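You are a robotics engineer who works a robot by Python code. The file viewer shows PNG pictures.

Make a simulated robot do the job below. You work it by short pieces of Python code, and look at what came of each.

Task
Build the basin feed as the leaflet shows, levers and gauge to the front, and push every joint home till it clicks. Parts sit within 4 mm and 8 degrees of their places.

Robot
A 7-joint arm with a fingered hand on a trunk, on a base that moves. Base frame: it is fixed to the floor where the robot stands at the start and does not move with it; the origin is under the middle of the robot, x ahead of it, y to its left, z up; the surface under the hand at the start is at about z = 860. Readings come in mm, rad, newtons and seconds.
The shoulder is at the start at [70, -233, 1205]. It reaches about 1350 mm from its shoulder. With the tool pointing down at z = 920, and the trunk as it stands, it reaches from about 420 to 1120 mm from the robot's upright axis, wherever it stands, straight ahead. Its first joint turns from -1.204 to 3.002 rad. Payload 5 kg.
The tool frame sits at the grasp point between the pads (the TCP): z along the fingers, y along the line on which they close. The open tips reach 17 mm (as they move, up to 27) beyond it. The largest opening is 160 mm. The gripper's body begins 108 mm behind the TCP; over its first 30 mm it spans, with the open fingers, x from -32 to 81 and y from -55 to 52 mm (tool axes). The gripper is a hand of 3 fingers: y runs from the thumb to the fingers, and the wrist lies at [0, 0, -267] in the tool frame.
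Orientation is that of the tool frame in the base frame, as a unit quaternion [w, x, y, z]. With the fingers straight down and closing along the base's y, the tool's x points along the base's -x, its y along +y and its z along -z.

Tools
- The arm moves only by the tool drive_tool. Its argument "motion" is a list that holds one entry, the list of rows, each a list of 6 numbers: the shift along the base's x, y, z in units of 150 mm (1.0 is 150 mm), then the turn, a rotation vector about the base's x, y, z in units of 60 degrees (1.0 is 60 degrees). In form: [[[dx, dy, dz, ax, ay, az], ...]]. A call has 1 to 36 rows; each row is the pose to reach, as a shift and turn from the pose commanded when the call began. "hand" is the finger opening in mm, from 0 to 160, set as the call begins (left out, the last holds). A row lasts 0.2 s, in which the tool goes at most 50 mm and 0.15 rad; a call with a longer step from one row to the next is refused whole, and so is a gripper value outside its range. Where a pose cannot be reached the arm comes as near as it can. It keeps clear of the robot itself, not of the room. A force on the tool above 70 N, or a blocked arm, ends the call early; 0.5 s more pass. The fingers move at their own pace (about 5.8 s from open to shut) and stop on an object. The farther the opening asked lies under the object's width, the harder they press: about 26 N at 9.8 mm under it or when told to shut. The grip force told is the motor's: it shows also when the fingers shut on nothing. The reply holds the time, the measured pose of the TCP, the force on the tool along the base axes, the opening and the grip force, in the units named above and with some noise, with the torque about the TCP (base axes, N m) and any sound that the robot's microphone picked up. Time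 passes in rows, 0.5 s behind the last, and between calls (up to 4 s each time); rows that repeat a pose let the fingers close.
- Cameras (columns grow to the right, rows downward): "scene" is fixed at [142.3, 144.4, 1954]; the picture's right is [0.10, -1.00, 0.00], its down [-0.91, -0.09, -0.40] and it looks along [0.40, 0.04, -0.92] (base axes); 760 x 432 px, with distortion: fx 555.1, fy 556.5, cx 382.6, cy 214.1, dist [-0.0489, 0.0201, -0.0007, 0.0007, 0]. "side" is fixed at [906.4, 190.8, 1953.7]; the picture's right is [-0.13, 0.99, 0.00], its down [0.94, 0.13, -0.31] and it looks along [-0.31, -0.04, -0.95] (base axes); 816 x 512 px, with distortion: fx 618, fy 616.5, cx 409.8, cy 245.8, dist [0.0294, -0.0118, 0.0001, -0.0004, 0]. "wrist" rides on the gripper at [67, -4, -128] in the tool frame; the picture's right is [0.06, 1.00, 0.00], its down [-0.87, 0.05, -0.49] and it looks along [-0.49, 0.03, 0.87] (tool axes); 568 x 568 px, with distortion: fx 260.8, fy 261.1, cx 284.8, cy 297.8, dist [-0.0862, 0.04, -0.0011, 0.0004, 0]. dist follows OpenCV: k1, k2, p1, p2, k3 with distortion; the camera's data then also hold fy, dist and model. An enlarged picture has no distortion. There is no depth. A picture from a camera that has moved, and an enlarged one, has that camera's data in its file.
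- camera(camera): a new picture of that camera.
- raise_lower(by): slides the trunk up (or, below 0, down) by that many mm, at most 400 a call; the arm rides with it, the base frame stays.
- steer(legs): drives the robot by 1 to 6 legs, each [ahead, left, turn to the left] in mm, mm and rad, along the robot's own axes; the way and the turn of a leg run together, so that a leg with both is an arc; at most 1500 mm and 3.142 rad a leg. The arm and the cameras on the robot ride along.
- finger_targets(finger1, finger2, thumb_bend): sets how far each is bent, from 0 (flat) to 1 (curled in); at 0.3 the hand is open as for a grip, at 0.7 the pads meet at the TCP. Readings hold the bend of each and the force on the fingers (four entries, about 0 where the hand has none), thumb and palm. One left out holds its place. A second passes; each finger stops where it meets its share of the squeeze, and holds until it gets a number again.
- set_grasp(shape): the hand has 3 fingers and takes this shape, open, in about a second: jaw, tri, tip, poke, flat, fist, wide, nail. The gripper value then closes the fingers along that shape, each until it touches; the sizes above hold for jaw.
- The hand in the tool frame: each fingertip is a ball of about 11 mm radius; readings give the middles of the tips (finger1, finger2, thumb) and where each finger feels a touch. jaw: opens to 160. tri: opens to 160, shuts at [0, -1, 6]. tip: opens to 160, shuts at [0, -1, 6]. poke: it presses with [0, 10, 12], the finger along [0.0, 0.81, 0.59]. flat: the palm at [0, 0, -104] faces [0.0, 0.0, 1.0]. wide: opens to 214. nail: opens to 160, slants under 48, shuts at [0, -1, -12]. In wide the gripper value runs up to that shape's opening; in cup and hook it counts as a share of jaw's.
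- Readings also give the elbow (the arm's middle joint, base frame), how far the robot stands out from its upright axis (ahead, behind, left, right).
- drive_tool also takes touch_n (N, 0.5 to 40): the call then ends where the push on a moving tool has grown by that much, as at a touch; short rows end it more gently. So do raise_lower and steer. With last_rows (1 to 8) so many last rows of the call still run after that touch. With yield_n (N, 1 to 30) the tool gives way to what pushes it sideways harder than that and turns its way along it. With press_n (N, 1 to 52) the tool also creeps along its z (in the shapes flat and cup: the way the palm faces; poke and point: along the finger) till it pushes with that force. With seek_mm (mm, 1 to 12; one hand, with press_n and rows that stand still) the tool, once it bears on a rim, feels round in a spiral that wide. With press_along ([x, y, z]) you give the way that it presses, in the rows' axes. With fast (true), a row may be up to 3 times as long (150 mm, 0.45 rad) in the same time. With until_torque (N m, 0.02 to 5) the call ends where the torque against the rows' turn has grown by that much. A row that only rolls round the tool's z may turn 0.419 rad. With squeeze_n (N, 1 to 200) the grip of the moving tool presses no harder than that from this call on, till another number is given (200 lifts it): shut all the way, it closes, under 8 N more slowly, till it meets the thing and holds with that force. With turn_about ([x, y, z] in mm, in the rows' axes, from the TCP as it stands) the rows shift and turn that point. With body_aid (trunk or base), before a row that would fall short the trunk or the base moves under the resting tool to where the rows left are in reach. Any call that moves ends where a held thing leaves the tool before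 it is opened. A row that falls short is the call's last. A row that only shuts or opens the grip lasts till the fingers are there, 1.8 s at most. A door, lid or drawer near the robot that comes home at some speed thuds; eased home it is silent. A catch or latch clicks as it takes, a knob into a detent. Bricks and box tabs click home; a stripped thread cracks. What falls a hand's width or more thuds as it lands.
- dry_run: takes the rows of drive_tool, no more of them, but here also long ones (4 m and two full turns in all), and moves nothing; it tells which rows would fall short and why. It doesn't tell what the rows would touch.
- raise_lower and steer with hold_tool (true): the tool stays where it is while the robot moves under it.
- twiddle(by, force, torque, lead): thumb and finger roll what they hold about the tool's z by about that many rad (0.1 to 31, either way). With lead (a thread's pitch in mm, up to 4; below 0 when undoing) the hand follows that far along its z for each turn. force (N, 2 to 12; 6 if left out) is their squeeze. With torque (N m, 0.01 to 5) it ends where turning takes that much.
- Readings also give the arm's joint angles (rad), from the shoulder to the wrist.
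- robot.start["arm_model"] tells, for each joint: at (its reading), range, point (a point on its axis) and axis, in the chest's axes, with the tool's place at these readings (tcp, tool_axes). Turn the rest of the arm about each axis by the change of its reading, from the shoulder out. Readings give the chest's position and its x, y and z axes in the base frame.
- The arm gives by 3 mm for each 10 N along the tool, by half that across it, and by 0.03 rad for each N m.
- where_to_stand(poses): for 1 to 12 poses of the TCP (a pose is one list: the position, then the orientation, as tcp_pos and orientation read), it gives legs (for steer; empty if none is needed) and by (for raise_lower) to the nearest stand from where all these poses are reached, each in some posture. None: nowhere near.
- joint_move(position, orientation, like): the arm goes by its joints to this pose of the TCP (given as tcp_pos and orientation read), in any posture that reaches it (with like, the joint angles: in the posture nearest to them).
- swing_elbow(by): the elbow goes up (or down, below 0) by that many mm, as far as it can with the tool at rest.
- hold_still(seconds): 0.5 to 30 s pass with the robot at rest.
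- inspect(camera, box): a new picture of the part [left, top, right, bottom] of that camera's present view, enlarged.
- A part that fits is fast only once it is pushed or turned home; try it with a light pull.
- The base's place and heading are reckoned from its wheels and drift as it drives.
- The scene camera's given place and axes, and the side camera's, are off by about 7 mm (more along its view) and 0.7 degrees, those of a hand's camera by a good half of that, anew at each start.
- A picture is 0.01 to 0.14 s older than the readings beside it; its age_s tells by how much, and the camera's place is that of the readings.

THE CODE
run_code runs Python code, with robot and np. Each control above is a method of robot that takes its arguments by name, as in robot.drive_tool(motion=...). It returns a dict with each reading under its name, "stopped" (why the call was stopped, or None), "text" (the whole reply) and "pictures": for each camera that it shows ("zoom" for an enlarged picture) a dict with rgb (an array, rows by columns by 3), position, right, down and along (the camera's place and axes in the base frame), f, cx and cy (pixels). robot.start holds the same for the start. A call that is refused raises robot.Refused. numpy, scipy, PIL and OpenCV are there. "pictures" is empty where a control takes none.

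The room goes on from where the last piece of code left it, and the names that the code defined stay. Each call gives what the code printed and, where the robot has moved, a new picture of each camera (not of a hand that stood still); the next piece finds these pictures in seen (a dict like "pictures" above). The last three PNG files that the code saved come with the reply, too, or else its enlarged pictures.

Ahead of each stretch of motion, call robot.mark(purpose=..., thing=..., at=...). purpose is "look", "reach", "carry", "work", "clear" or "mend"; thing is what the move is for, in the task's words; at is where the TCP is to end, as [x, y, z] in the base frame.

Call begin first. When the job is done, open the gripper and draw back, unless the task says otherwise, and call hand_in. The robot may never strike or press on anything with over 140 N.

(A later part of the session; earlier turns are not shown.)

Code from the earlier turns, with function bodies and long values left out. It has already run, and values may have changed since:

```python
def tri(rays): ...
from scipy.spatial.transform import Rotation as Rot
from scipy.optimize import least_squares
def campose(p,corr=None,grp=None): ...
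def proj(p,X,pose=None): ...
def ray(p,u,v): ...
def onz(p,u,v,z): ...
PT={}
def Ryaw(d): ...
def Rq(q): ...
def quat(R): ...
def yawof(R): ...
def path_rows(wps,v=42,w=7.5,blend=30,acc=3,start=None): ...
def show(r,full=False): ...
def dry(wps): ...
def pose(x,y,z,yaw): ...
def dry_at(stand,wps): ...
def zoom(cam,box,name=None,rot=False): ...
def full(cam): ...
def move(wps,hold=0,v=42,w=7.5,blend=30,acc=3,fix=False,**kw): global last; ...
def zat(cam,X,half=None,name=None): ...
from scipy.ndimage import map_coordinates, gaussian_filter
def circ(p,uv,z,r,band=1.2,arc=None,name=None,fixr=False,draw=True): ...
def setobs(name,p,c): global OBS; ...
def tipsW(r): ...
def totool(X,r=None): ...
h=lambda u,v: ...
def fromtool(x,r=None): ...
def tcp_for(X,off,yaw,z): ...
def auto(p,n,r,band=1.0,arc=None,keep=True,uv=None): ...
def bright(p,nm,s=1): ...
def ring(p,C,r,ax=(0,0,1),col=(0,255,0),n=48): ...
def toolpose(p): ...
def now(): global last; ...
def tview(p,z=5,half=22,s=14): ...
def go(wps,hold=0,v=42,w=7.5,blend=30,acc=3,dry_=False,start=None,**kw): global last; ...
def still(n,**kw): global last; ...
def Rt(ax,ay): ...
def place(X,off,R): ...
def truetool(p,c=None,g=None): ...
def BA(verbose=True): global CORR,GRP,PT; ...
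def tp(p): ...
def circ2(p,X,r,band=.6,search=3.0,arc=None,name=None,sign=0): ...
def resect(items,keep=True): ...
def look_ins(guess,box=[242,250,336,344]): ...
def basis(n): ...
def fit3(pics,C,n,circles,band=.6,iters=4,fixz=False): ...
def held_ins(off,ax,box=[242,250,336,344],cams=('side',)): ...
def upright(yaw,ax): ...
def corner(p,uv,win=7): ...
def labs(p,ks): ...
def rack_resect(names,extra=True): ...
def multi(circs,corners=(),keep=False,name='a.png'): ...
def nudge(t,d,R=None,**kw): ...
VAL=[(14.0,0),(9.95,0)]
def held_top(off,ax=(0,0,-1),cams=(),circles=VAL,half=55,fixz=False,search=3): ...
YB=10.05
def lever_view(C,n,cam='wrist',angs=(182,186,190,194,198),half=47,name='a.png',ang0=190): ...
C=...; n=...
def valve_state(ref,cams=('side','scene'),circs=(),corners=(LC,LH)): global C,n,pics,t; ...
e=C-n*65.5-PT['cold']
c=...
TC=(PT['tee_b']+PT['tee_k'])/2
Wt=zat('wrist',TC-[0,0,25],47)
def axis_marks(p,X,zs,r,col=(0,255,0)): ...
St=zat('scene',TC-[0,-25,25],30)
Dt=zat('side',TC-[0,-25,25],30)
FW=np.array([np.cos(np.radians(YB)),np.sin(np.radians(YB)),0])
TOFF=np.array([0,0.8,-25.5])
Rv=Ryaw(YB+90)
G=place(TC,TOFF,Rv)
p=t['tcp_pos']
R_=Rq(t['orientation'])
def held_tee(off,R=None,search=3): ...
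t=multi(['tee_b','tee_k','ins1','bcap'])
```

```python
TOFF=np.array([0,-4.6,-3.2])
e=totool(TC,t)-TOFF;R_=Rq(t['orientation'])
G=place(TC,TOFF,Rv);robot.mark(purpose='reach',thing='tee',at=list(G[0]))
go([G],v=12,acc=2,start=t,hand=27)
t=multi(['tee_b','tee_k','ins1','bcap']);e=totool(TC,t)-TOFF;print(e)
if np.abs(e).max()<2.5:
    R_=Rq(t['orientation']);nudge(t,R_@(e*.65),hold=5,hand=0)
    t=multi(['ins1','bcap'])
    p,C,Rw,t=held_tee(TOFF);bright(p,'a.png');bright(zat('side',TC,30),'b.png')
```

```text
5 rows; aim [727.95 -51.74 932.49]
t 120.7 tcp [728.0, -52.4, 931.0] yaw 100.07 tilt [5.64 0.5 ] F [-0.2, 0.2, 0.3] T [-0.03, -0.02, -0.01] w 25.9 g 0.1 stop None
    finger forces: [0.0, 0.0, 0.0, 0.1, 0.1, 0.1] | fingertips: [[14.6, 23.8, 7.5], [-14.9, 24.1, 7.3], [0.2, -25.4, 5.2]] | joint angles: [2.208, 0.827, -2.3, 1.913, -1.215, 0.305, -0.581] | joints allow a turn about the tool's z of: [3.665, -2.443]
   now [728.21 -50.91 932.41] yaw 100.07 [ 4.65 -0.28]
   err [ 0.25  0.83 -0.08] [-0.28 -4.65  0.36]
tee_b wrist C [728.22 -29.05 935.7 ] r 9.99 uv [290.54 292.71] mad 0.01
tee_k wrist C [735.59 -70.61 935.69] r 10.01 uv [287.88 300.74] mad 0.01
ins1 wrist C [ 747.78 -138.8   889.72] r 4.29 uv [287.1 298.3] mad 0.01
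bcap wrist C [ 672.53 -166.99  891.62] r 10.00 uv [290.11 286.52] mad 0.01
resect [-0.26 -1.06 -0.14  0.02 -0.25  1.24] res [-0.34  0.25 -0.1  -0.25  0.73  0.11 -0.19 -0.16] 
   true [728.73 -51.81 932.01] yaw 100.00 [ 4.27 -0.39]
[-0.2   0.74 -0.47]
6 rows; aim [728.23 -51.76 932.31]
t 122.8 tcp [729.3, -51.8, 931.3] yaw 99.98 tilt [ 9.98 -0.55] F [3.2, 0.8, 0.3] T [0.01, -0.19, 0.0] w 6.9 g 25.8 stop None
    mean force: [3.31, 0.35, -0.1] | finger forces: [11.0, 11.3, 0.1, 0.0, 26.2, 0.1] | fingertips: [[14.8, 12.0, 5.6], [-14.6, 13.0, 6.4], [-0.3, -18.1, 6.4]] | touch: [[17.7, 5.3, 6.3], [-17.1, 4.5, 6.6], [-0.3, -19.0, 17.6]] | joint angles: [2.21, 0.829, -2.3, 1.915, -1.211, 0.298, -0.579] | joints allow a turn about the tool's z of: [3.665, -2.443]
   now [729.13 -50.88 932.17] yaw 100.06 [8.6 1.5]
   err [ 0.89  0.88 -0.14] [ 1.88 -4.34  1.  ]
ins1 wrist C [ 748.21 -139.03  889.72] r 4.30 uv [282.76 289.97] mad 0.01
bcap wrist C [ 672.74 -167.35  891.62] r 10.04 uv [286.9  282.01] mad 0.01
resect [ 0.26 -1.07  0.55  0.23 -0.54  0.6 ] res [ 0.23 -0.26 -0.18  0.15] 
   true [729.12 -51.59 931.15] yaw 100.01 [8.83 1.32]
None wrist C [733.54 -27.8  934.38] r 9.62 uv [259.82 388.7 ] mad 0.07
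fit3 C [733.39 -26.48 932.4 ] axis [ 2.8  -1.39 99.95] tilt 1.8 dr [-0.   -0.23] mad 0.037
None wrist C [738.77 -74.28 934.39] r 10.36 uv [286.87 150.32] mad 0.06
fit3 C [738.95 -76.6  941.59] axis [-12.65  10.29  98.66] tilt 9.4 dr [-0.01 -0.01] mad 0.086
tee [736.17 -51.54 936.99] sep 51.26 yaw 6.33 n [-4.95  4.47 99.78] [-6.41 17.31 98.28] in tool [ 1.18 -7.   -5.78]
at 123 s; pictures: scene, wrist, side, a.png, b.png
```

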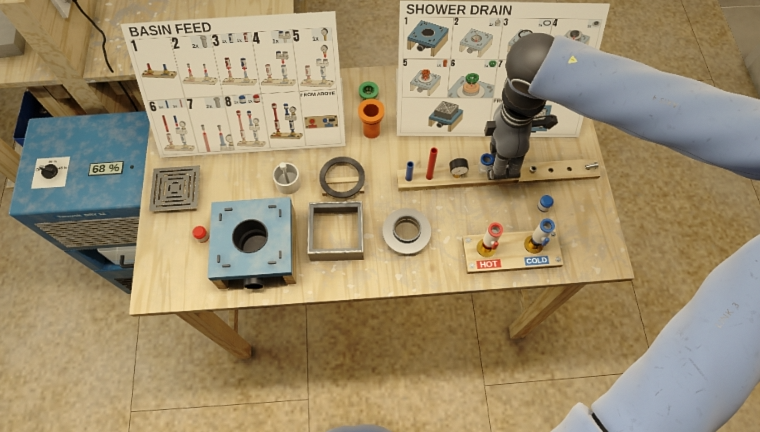

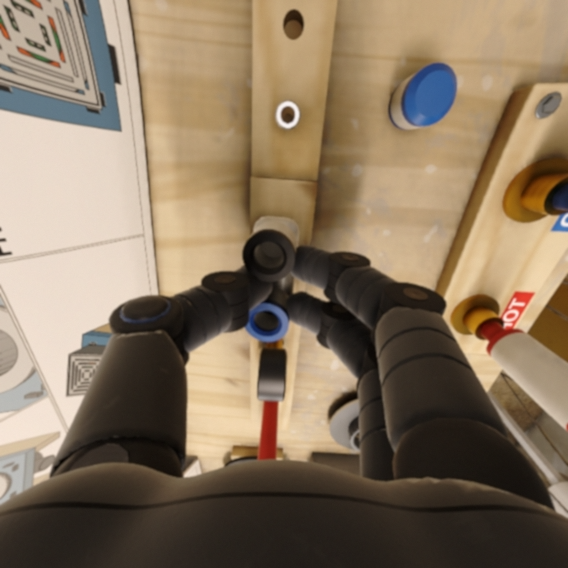

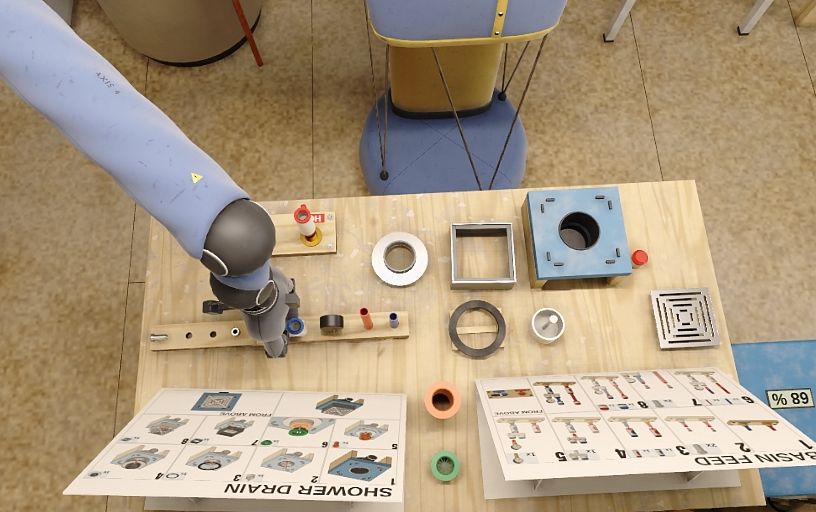

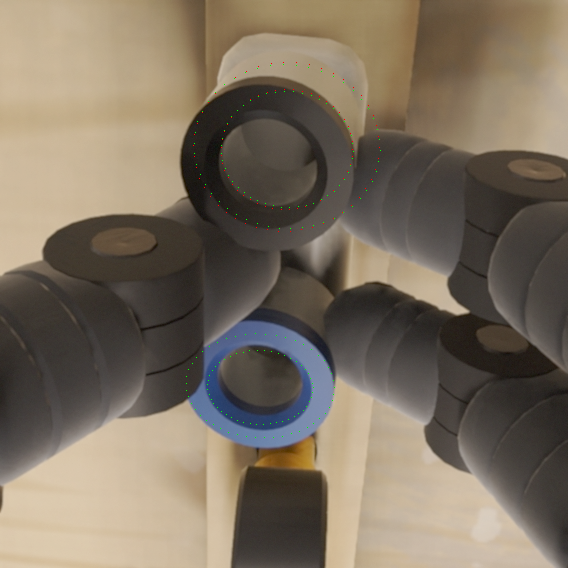

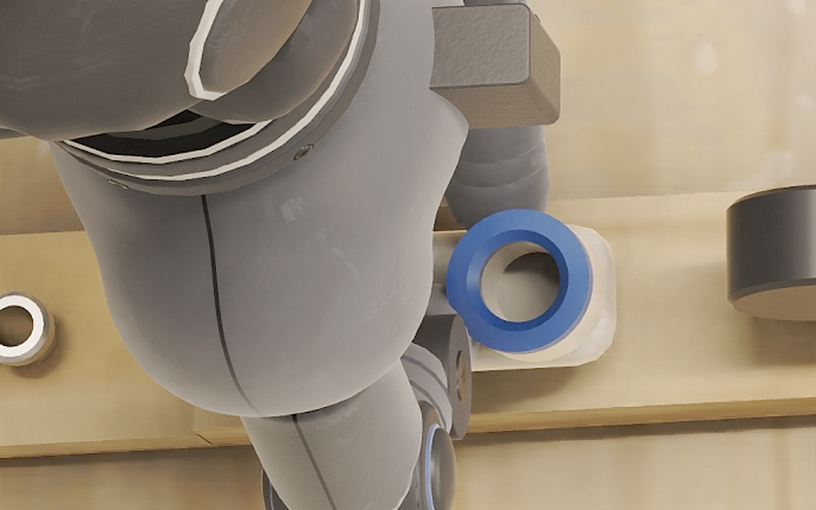

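```python
def fitm(pics,C,Rw,circles,band=.6,iters=4):
    """rigid fit; circles: (centre, normal, radius) in the part's axes"""
    C=np.array(C,float);th=np.linspace(0,2*np.pi,72,endpoint=False)
    for it in range(iters):
        data=[]
        for p in pics:
            im=p.setdefault('sm',np.stack([gaussian_filter(p['rgb'][...,c].astype(float),0.8) for c in range(3)]));o,_=campose(p)
            for c0,n0,r in circles:
                a,b,n=basis(Rw@np.array(n0,float));U=np.outer(np.cos(th),a)+np.outer(np.sin(th),b)
                ds=np.linspace(-1,1,31)*(band if it<iters-2 else .4)
                P=C+Rw@np.array(c0,float)+U[:,None]*(r+ds)[None,:,None];q=proj(p,P)
                val=np.stack([map_coordinates(im[c],[q[...,1],q[...,0]],order=1,mode='nearest') for c in range(3)],-1)
                g=np.linalg.norm(np.gradient(gaussian_filter(val,(0,1.5,0)),axis=1),axis=-1);k=g.argmax(1)
                wt=np.minimum(1,g.max(1)/np.median(g.max(1)))*((k>0)&(k<30))
                data.append((o,P[np.arange(72),k]-o,wt,np.array(c0,float),np.array(n0,float),r))
        def f(x):
            R=Rot.from_rotvec(x[3:6]).as_matrix()@Rw;out=[]
            for j,(o,d,wt,c0,n0,r) in enumerate(data):
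                c=x[:3]+R@c0;nn=R@n0;E=o+d*(((c-o)@nn)/(d@nn))[:,None]
                out.append(wt*(np.linalg.norm(E-c,axis=1)-r-x[6+j]))
            return np.concatenate(out+[x[6:]*1.5,x[3:6]*.1])
        s=least_squares(f,np.r_[C,0,0,0,np.zeros(len(data))],loss='cauchy',f_scale=.1)
        C=s.x[:3];Rw=Rot.from_rotvec(s.x[3:6]).as_matrix()@Rw
    for p in pics:
        p.pop('ov',None)
        for c0,n0,r in circles: ring(p,C+Rw@np.array(c0,float),r,Rw@np.array(n0,float),col=(255,0,0))
    print('fitm',C,'yaw %.2f'%np.degrees(np.arctan2(Rw[1,0],Rw[0,0])),'up',Rw[:,2]*100,'dr',s.x[6:],'mad %.3f'%np.median(np.abs(s.fun)))
    return C,Rw
TEE=[((0,s*21,0),(0,0,1),r) for s in (1,-1) for r in (14,9.95)]
def held(off,Rl,model,half=85,band=1.2,cams=(),iters=6):
    t=tp(full('wrist'));Rt_=Rq(t['orientation']);X=fromtool(off,t)
    pics=[zat('wrist',X,half)]+[zat(c,X-[0,0,20],30) for c in cams]
    C,Rw=fitm(pics[:1],X,Rt_@Rl,model,band,iters)
    print('   in tool',totool(C,t),Rw[:,2]@Rt_*100);return pics,C,Rw,t
Rz=lambda d:Rot.from_euler('z',d,degrees=True).as_matrix()
R_=Rq(t['orientation'])
pics,C,Rw,t=held([0,-8.8,-4.5],R_.T@Rz(YB)@Rot.from_euler('y',4,degrees=True).as_matrix(),TEE);bright(pics[0],'a.png')
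```

```text
fitm [737.75 -49.62 935.31] yaw 10.03 up [ 9.12  0.96 99.58] dr [ 0.05 -0.02  0.03  0.04] mad 0.027
   in tool [-0.44 -8.87 -4.09] [  0.66 -10.04 -99.49]
at 123 s; pictures: a.png
```

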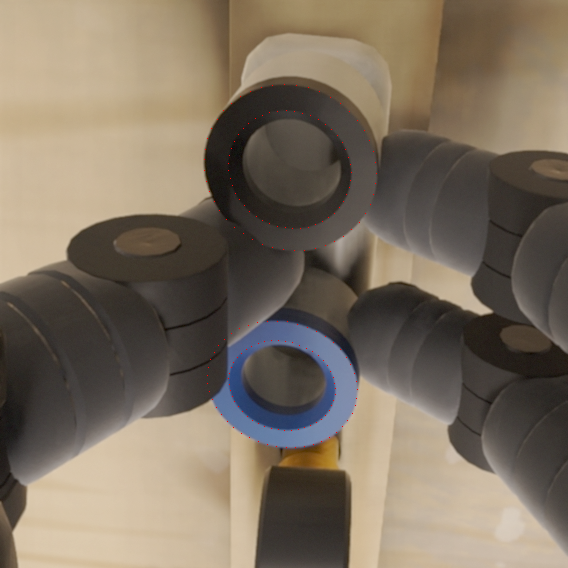

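```python
hoff=totool(C,t);Rl=Rq(t['orientation']).T@Rw
RU=Rz(YB)@Rot.from_euler('y',-.7,degrees=True).as_matrix()@Rl.T
robot.mark(purpose='carry',thing='tee into the blue valve',at=list(place(PT['bvalve2']+[0,0,52],hoff,RU)[0]))
go([place(TC+[0,0,3],hoff,RU),place(TC+[0,0,32],hoff,RU)],v=6,w=3,acc=2,blend=3,start=t,touch_n=12)
pics,C,Rw,t=held(hoff,Rl,TEE,band=1.5,iters=8);bright(pics[0],'a.png');bright(zat('scene',C-[0,0,35],30),'b.png')
```

```text
9 rows; aim [724.33 -52.86 962.64]
t 125.0 tcp [722.0, -53.2, 963.8] yaw 100.40 tilt [103.86  12.29] F [0.9, 0.0, -0.7] T [0.01, 0.01, 0.03] w 6.6 g 25.8 stop None
    finger forces: [12.2, 12.3, 0.0, 0.0, 25.3, 0.0] | fingertips: [[14.8, 12.0, 5.6], [-14.6, 13.0, 6.4], [0.1, -17.8, 4.8]] | touch: [[18.7, 5.1, 6.7], [-17.6, 5.3, 6.6], [0.2, -18.7, 16.2]] | joint angles: [2.229, 0.892, -2.222, 1.988, -1.258, 0.218, -0.557] | joints allow a turn about the tool's z of: [3.491, -2.443]
   now [724.06 -52.58 964.47] yaw 100.47 [104.34  12.45]
   err [-0.27  0.28  1.84] [-1.51  7.54  7.34]
fitm [732.56 -50.71 970.08] yaw 10.44 up [ 1.97  0.73 99.98] dr [ 0.05 -0.05 -0.01  0.02] mad 0.025
   in tool [-0.27 -9.23 -4.67] [  0.31 -12.54 -99.21]
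at 125 s; pictures: scene, wrist, side, a.png, b.png
```

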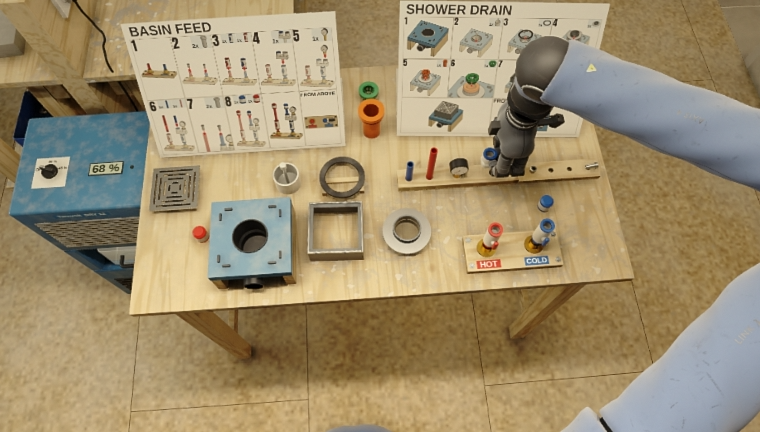

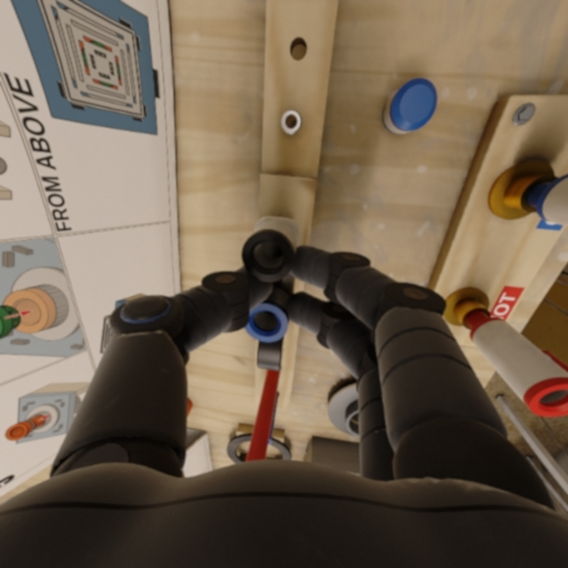

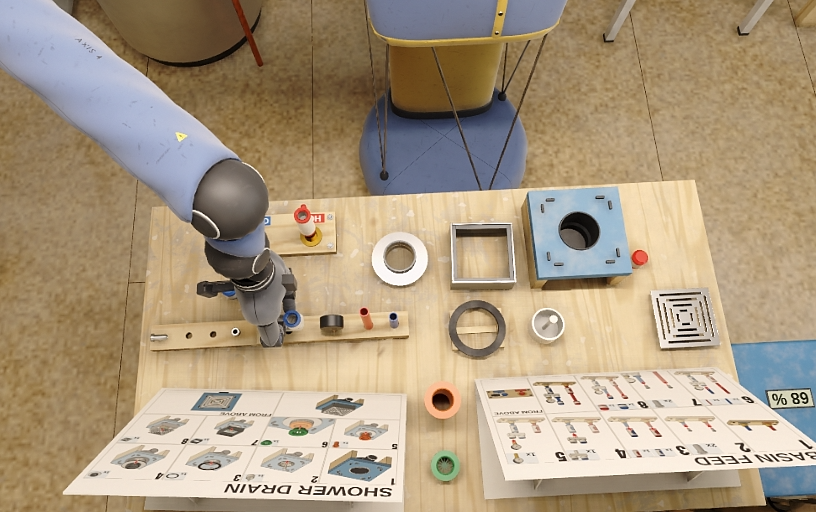

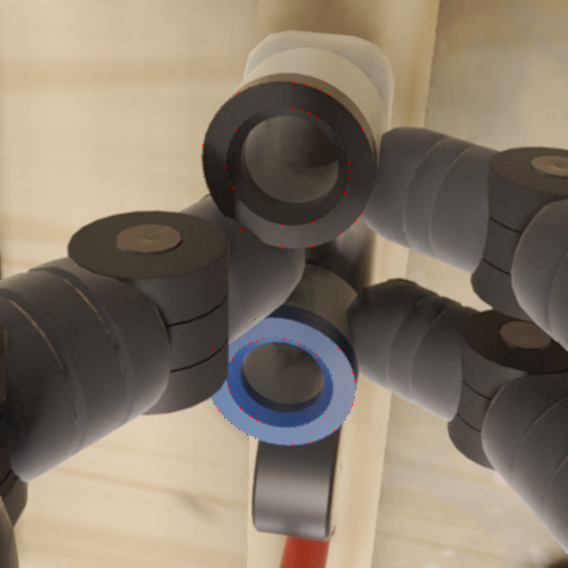

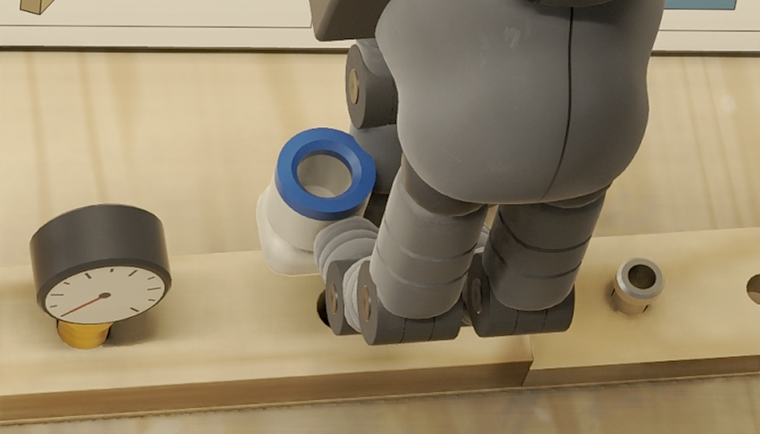

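```python
hoff=totool(C,t);Rl=Rq(t['orientation']).T@Rw
RU=Rz(YB)@Rl.T
G=place(PT['bvalve2']+[0,0,74+8],hoff,RU)
p=t['tcp_pos']
wp=[(np.r_[p[:2]+[-25,-14],G[0][2]+5],RU),(G[0]+[0,0,12],RU),G]
go(wp,v=28,blend=45,start=t,dry_=True)
go(wp,v=28,blend=45,start=t)
pics,C,Rw,t=held(hoff,Rl,TEE,cams=('side','scene'));bright(pics[0],'a.png');bright(pics[1],'b.png');bright(pics[2],'c.png')
```

```text
12 every row is in reach
fingertips at the last pose, as now bent (base frame): [[555.0, -160.0, 1052.0], [550.0, -130.0, 1052.0], [582.0, -140.0, 1056.0]]
12 rows; aim [ 564.69 -141.86 1059.97]
t 127.8 tcp [562.8, -143.1, 1058.7] yaw 99.92 tilt [120.73  13.31] F [1.1, 0.0, -0.8] T [-0.02, -0.02, 0.01] w 6.5 g 26.1 stop None
    finger forces: [12.3, 12.3, 0.0, 0.0, 25.5, 0.1] | fingertips: [[14.8, 12.0, 5.6], [-14.6, 13.0, 6.4], [0.1, -17.8, 4.8]] | touch: [[17.6, 4.2, 7.3], [-18.2, 5.0, 6.8], [-0.3, -18.4, 15.7]] | joint angles: [2.656, 1.15, -2.332, 2.316, -1.456, 0.346, -0.527] | joints allow a turn about the tool's z of: [3.491, -2.443]
   now [ 565.  -142.8 1057.7] yaw 99.91 [121.36  14.99]
   err [ 0.31 -0.94 -2.27] [-3.52  2.75 -2.95]
fitm [ 573.   -141.13 1063.39] yaw 9.85 up [ -0.65   0.29 100.  ] dr [ 0.06 -0.05  0.02 -0.03] mad 0.027
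   in tool [-0.24 -8.8  -4.64] [  0.21 -11.63 -99.32]
at 128 s; pictures: scene, wrist, side, a.png, b.png, c.png
```

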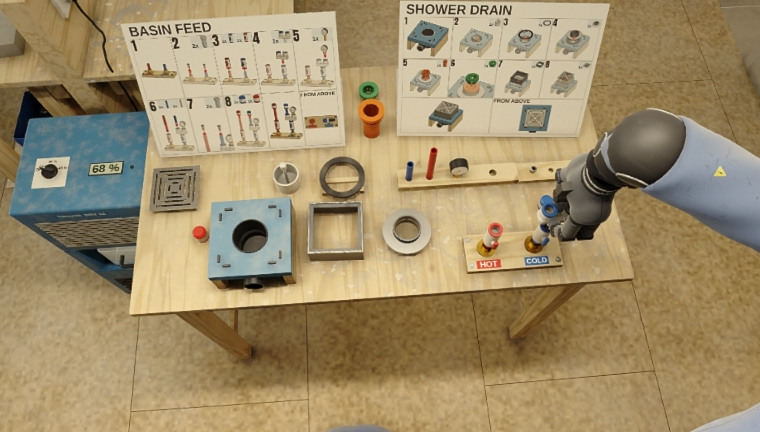

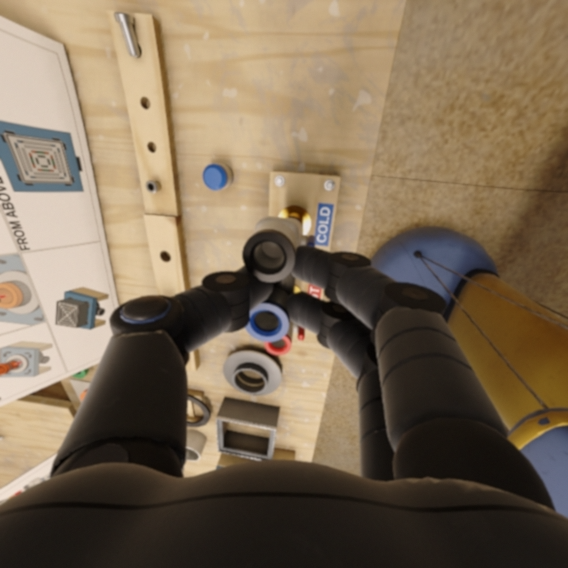

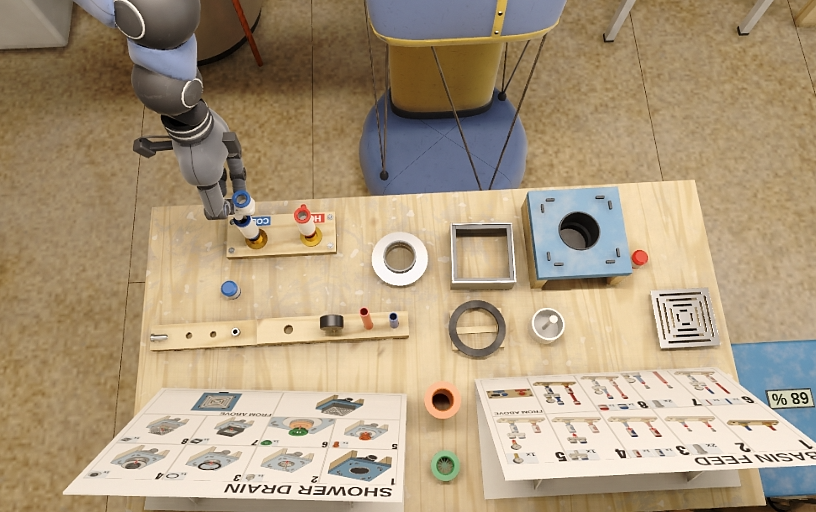

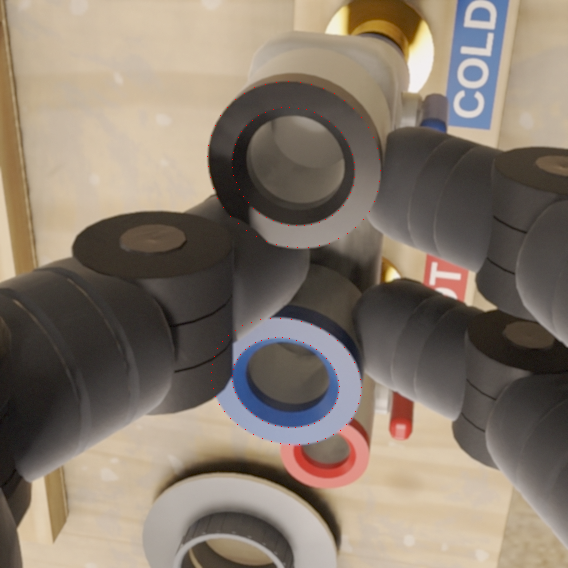

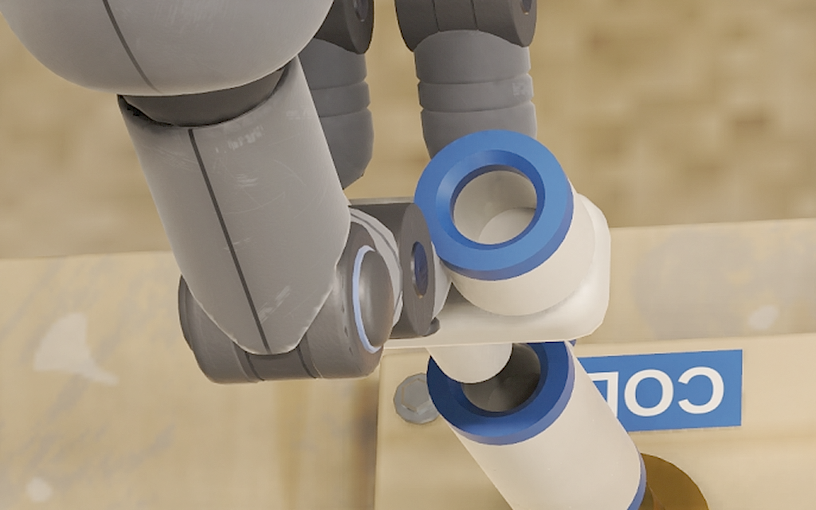

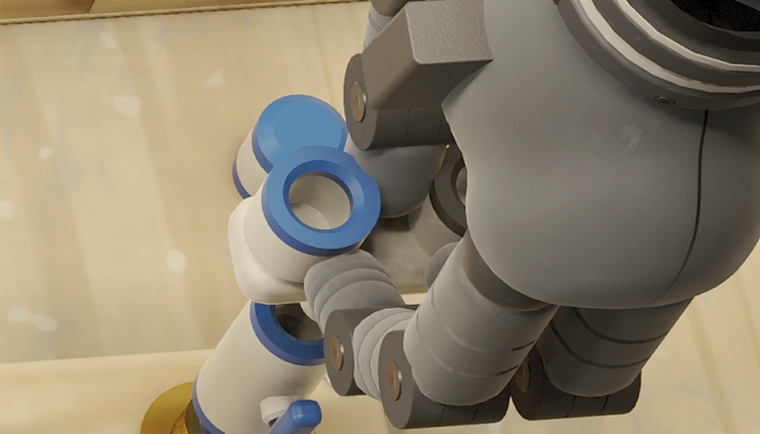

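```python
def tee_state(cams=('side','scene')):
    global pics,C,Rw,t
    t=multi(['bcap','ins1'],[['Lc_fr','Lc_nr']])
    pics,C,Rw,t=held(hoff,Rl,TEE,cams=cams)
    print('top-cold',C-PT['cold'],'tip-valve',C-Rw[:,2]*74-PT['bvalve2'])
    for q in pics[1:]: ring(q,C+Rw[:,1]*21,14,Rw[:,2]);ring(q,C-Rw[:,2]*73,7.5,Rw[:,2]);ring(q,PT['bvalve2'],14,col=(255,0,0))
    for q,nm in zip(pics,('a.png','b.png','c.png')): bright(q,nm,1)
tee_state();bright(pics[1],'b.png',2)
```

```text
bcap wrist C [ 674.04 -167.01  891.62] r 9.98 uv [283.17 292.24] mad 0.02
ins1 wrist C [ 748.92 -139.07  889.72] r 4.19 uv [285.19 291.41] mad 0.02
resect [ 1.07  0.08 -1.19  0.31  1.12 -0.15] res [-0.16  0.07 -0.14  0.06  0.09 -0.1   0.42 -0.01] 
   true [ 563.81 -143.65 1058.6 ] yaw 99.94 [120.57  14.48]
fitm [ 571.81 -141.96 1064.28] yaw 9.89 up [ -0.59   0.37 100.  ] dr [ 0.06 -0.05  0.02 -0.03] mad 0.026
   in tool [-0.25 -8.8  -4.64] [  0.19 -11.62 -99.32]
top-cold [ -1.69  -1.98 129.52] tip-valve [-0.84 -2.15  6.52]
at 128 s; pictures: a.png, c.png, b.png
```

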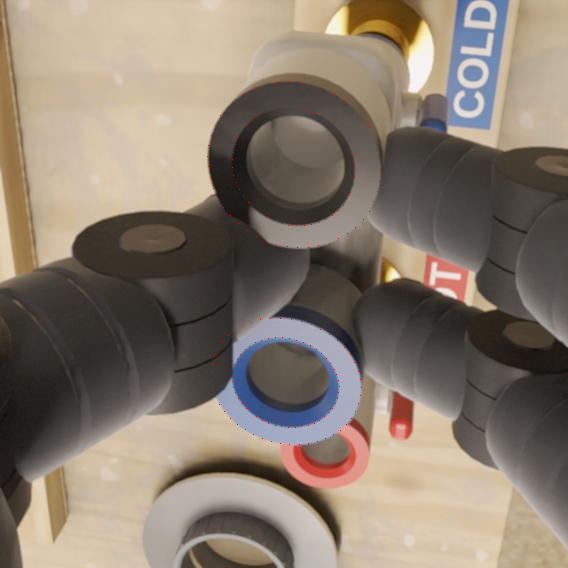

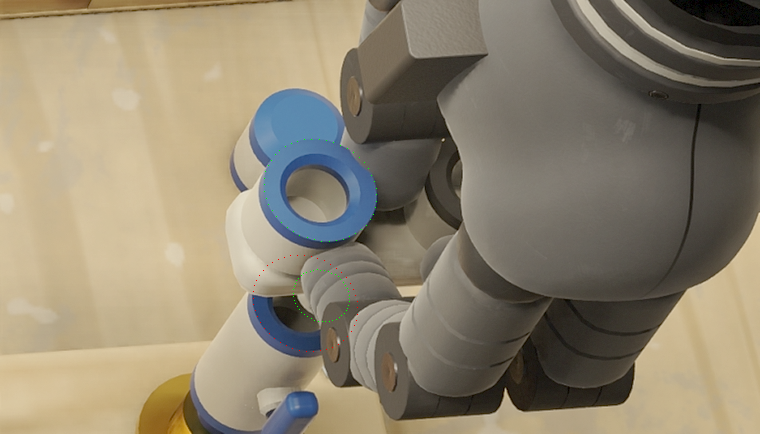

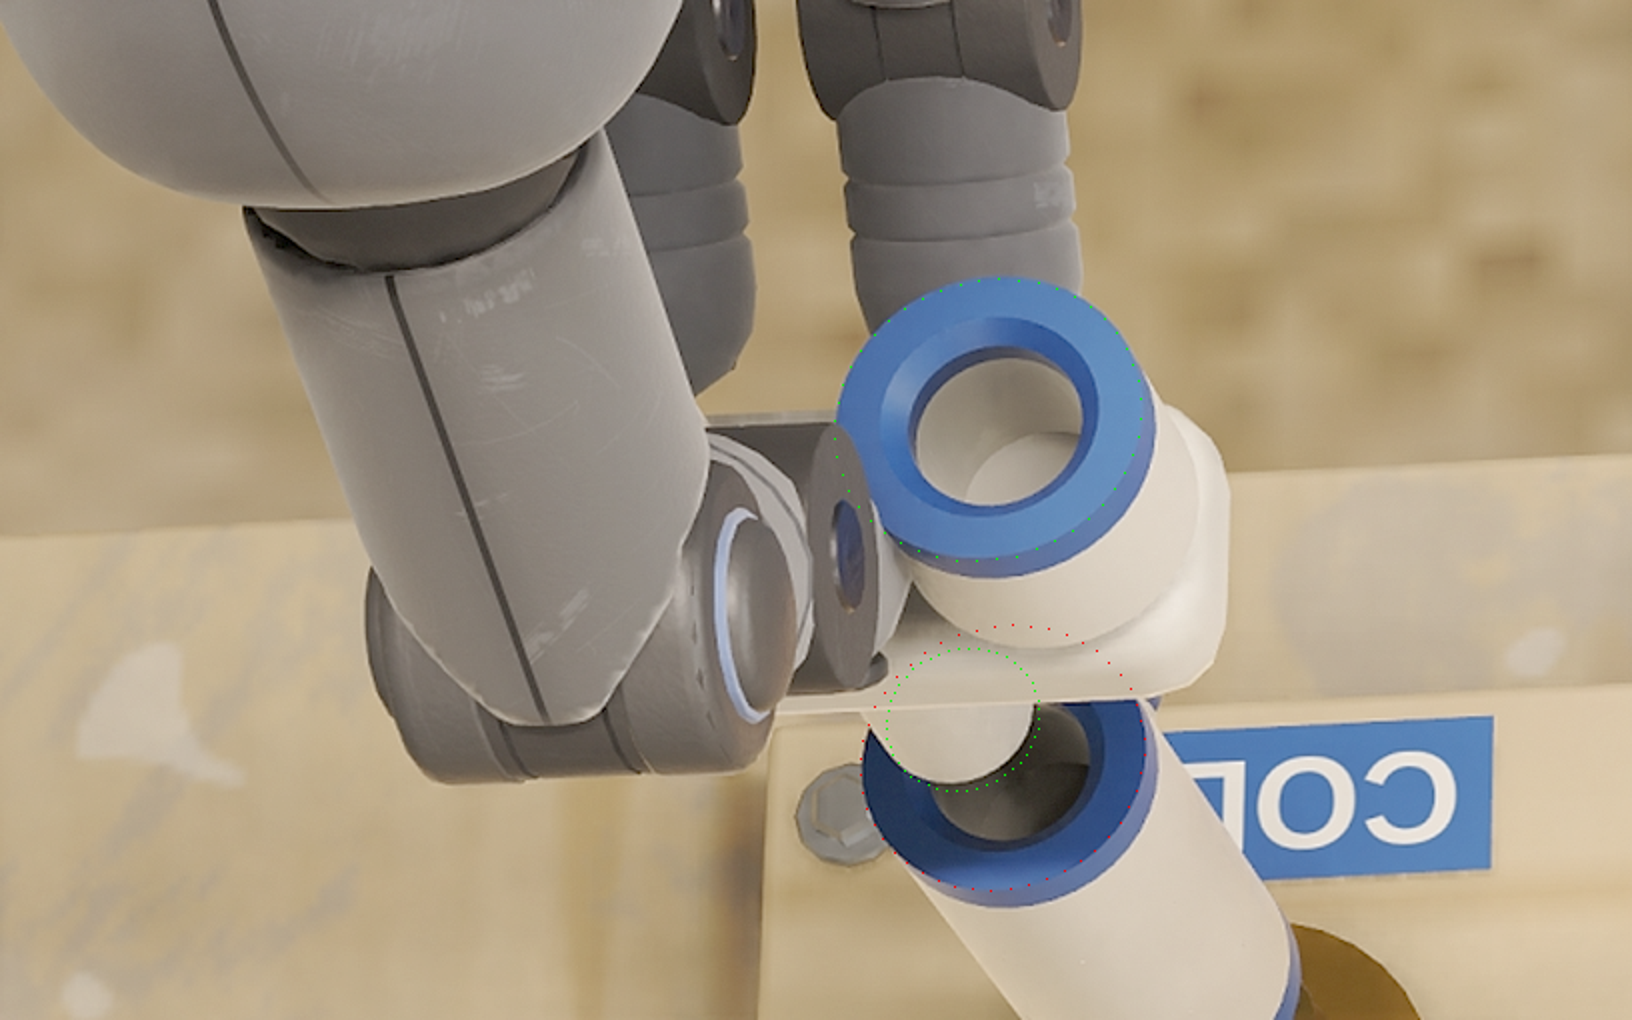

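```python
hoff=totool(C,t);R_=Rq(t['orientation']);Rl=R_.T@Rw
e=C-Rw[:,2]*74-PT['bvalve2'];c=np.r_[-.8*e[0],-.62*e[1],0];p=t['tcp_pos']
robot.mark(purpose='work',thing='tee into the blue valve',at=list(p+c-[0,0,e[2]+22]))
r=go([(p+c-[0,0,4],R_),(p+c-[0,0,e[2]+12],R_)],v=3.5,acc=2,blend=2,start=t,touch_n=8)
tee_state()
e=C-Rw[:,2]*74-PT['bvalve2']
if e[2]<-8 and np.hypot(*e[:2])<2:
    c=np.r_[-.4*(C-PT['cold'])[:2],0];p=t['tcp_pos'];R_=Rq(t['orientation']);hoff=totool(C,t);Rl=R_.T@Rw
    r=go([(p+c-[0,0,2],R_),(p+c-[0,0,36+e[2]],R_)],v=2.5,acc=1,blend=1,start=t,touch_n=28)
    tee_state()
```

```text
7 rows; aim [ 564.48 -142.31 1040.08]
t 129.5 tcp [564.3, -142.3, 1040.1] yaw 99.92 tilt [120.73  13.31] F [-1.1, -0.5, -1.2] T [-0.04, -0.03, 0.0] w 6.9 g 26.1 stop None
    finger forces: [12.9, 12.9, 0.0, 0.1, 26.8, 0.1] | fingertips: [[14.7, 13.6, 6.1], [-15.1, 12.6, 5.9], [0.1, -17.8, 4.8]] | touch: [[18.0, 5.3, 6.0], [-18.6, 5.9, 7.2], [0.1, -19.2, 15.8]] | joint angles: [2.621, 1.154, -2.335, 2.323, -1.436, 0.312, -0.517] | joints allow a turn about the tool's z of: [3.491, -2.443]
   now [ 566.42 -140.99 1040.31] yaw 99.98 [121.37  13.7 ]
   err [1.94 1.33 0.22] [-0.87 -0.82  0.64]
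bcap wrist C [ 674.18 -167.47  891.62] r 10.00 uv [284.7  288.17] mad 0.01
ins1 wrist C [ 749.14 -139.42  889.72] r 4.21 uv [279.12 284.87] mad 0.02
resect [ 0.98  0.31 -0.56 -0.11  0.64  0.86] res [-0.1  -0.1  -0.06 -0.04  0.04 -0.07  0.29  0.29] 
   true [ 565.29 -141.25 1040.82] yaw 99.96 [120.39  13.58]
fitm [ 573.1  -139.57 1046.55] yaw 9.90 up [ -0.51   0.42 100.  ] dr [ 0.08 -0.04  0.02 -0.02] mad 0.029
   in tool [-0.26 -8.62 -4.73] [  0.25 -11.67 -99.32]
top-cold [ -0.4    0.4  111.78] tip-valve [  0.39   0.2  -11.21]
11 rows; aim [ 565.45 -141.41 1016.03]
t 132.2 tcp [564.8, -140.3, 1025.7] yaw 99.92 tilt [135.94  16.04] F [-0.1, 1.6, 25.9] T [0.12, -0.3, 0.06] w 8.1 g 26.1 stop None
    finger forces: [15.1, 14.2, 0.0, 0.1, 31.6, 0.1] | fingertips: [[15.1, 9.5, 5.4], [-15.4, 10.7, 4.8], [-0.4, -18.8, 4.9]] | touch: [[16.0, 5.5, 12.4], [-18.0, 4.0, 7.2], [-0.8, -20.5, 15.2]] | joint angles: [2.594, 1.168, -2.334, 2.334, -1.421, 0.269, -0.51] | joints allow a turn about the tool's z of: [3.491, -2.443] | heard: snap
   now [ 564.94 -140.31 1025.47] yaw 100.04 [135.24  16.01]
   err [-0.51  1.1   9.44] [  2.26 -15.     1.48]
bcap wrist C [ 672.35 -168.04  891.62] r 10.00 uv [291.23 286.68] mad 0.02
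ins1 wrist C [ 747.33 -139.88  889.72] r 4.22 uv [290.07 285.19] mad 0.02
resect [-0.53  0.18 -0.02 -0.14 -0.84  0.71] res [-0.22  0.05  0.14 -0.26 -0.19  0.13  0.17  0.09] 
   true [ 565.51 -140.   1025.67] yaw 99.98 [135.58  16.24]
fitm [ 571.81 -145.17 1044.5 ] yaw 10.46 up [-13.54  18.47  97.34] dr [-0.19 -0.16 -0.18  0.21] mad 0.056
   in tool [  6.32  -7.82 -17.89] [-19.8   -3.24 -97.97]
top-cold [ -1.69  -5.19 109.74] tip-valve [  8.75 -18.75 -11.29]
at 132 s; pictures: scene, wrist, side, a.png, b.png, c.png
```

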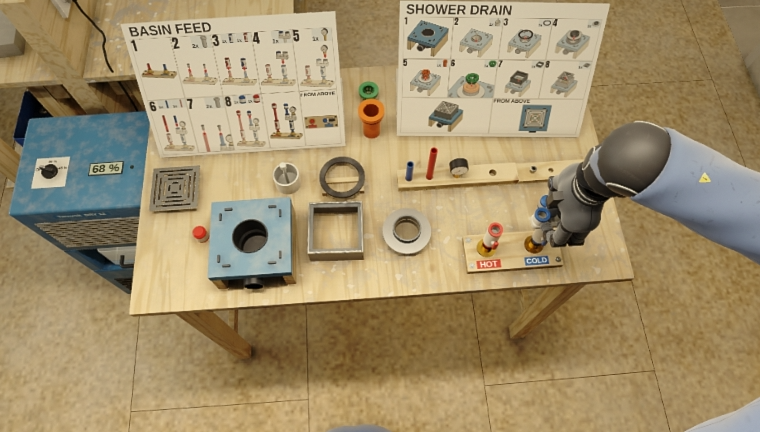

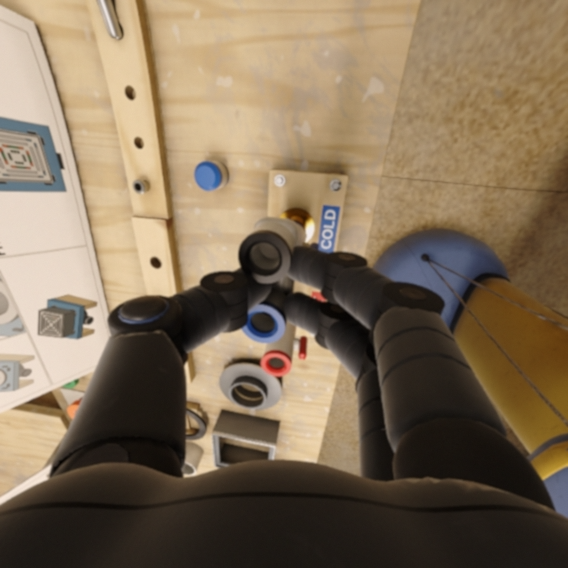

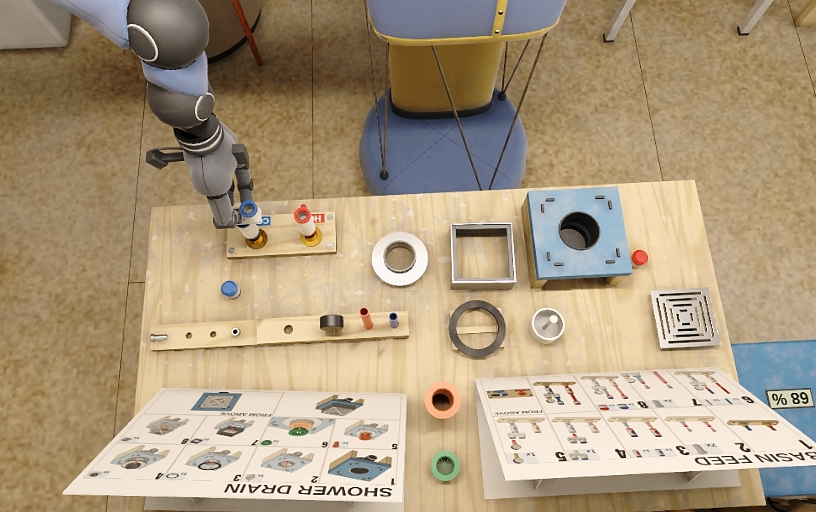

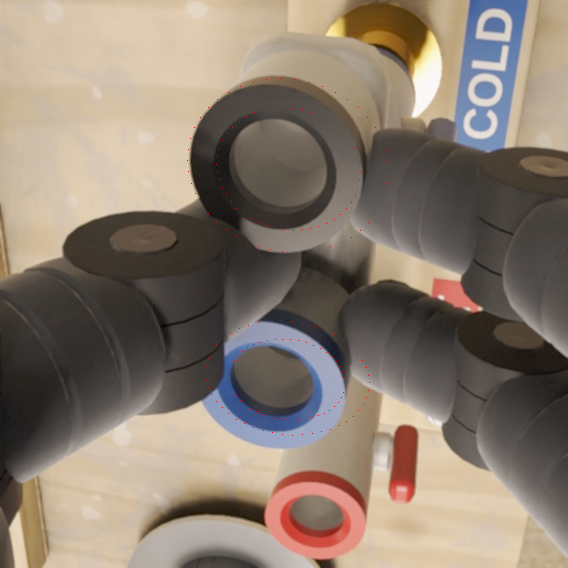

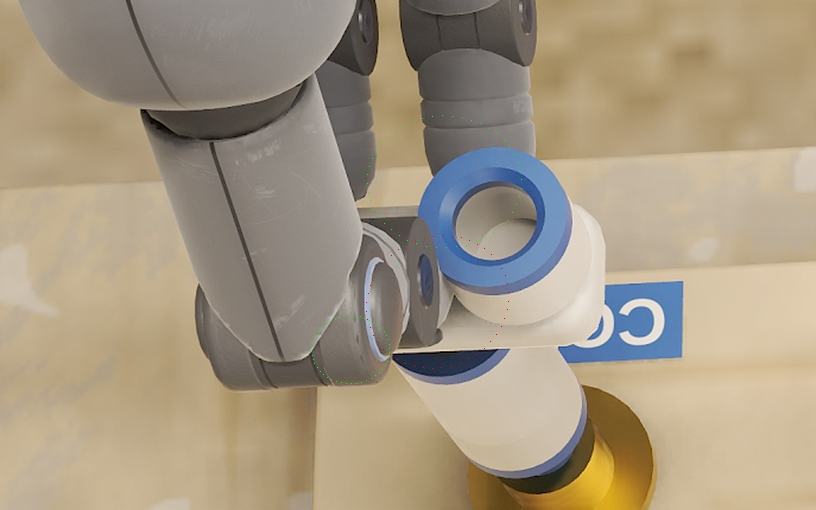

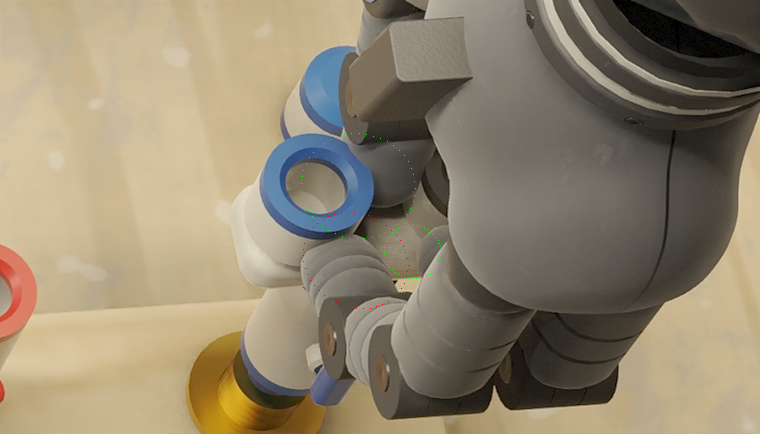

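```python
def coarse(p,C,Rw,circles,search=5,step=.3):
    im=p.setdefault('sm',np.stack([gaussian_filter(p['rgb'][...,c].astype(float),0.8) for c in range(3)]))
    o,Rc=campose(p);a,b,_=basis(np.array([0,0,1.]))
    s=np.arange(-search,search+.01,step);D=np.stack(np.meshgrid(s,s,[0]),-1).reshape(-1,3);sc=0
    th=np.linspace(0,2*np.pi,40,endpoint=False)
    for c0,n0,r in circles:
        a,b,n=basis(Rw@np.array(n0,float));U=np.outer(np.cos(th),a)+np.outer(np.sin(th),b);v=[]
        for rr in (r-.4,r+.4):
            q=proj(p,C+Rw@np.array(c0,float)+D[:,None]+U[None]*rr);v.append(np.stack([map_coordinates(im[c],[q[...,1],q[...,0]],order=1,mode='nearest') for c in range(3)],-1))
        sc=sc+np.sqrt(np.linalg.norm(v[0]-v[1],axis=-1)).sum(1)
    return C+D[sc.argmax()]
def held(off,Rl,model,half=85,band=.8,cams=(),iters=6):
    t=tp(full('wrist'));Rt_=Rq(t['orientation']);X=fromtool(off,t)
    pics=[zat('wrist',X,half)]+[zat(c,X-[0,0,20],30) for c in cams]
    X=coarse(pics[0],X,Rt_@Rl,model)
    C,Rw=fitm(pics[:1],X,Rt_@Rl,model,band,iters)
    print('   in tool',totool(C,t),Rw[:,2]@Rt_*100);return pics,C,Rw,t
tee_state(())
nudge(t,[-.3,-.3,12.5],v=4,hold=1)
tee_state()
```

```text
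bcap wrist C [ 673.03 -167.75  891.62] r 10.01 uv [291.25 286.71] mad 0.02
ins1 wrist C [ 748.12 -139.63  889.72] r 4.23 uv [284.6  285.22] mad 0.02
resect [-0.54  0.17  0.01 -0.14 -0.88  0.74] res [-0.2   0.04  0.13 -0.24 -0.15 -0.04  0.12  0.27] 
   true [ 565.53 -139.99 1025.64] yaw 99.98 [135.6   16.24]
fitm [ 575.43 -137.87 1033.32] yaw 9.84 up [ 2.34  1.86 99.96] dr [ 0.05 -0.06  0.   -0.03] mad 0.024
   in tool [ -0.32 -11.06  -6.23] [ -0.68 -16.24 -98.67]
top-cold [ 1.93  2.1  98.56] tip-valve [  0.61   0.83 -24.41]
5 rows; aim [ 565.23 -140.29 1038.14]
t 133.3 tcp [564.0, -141.5, 1027.3] yaw 99.92 tilt [120.48  16.12] F [-1.8, -0.4, -7.0] T [0.01, 0.07, -0.04] w 6.3 g 26.0 stop None
    finger forces: [15.4, 11.4, 0.0, 0.1, 28.2, 0.0] | fingertips: [[14.6, 10.9, 4.7], [-15.2, 10.3, 6.1], [0.2, -17.8, 4.9]] | touch: [[17.5, 4.5, 6.2], [-17.4, 6.5, 14.1], [1.5, -18.8, 15.7]] | joint angles: [2.602, 1.162, -2.34, 2.33, -1.424, 0.29, -0.511] | joints allow a turn about the tool's z of: [3.491, -2.443]
   now [ 564.88 -141.49 1027.11] yaw 99.90 [119.63  15.05]
   err [ -0.35  -1.2  -11.03] [-1.02 16.12 -1.37]
bcap wrist C [ 673.4  -168.01  891.62] r 10.01 uv [289.58 285.93] mad 0.02
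ins1 wrist C [ 748.53 -139.93  889.72] r 4.22 uv [280.63 284.68] mad 0.02
resect [ 0.13  0.12  0.2  -0.26  0.51 -0.3 ] res [-0.06  0.17  0.08 -0.02 -0.1  -0.12  0.11 -0.01] 
   true [ 564.64 -141.3  1026.98] yaw 99.93 [119.29  15.23]
fitm [ 572.82 -139.88 1033.69] yaw 9.97 up [ -0.26   0.01 100.  ] dr [ 0.07 -0.04  0.   -0.03] mad 0.030
   in tool [ 0.04 -9.05 -5.67] [  0.5  -11.76 -99.3 ]
top-cold [-0.68  0.09 98.93] tip-valve [ -0.07   0.19 -24.07]
at 133 s; pictures: scene, wrist, side, a.png, b.png, c.png
```

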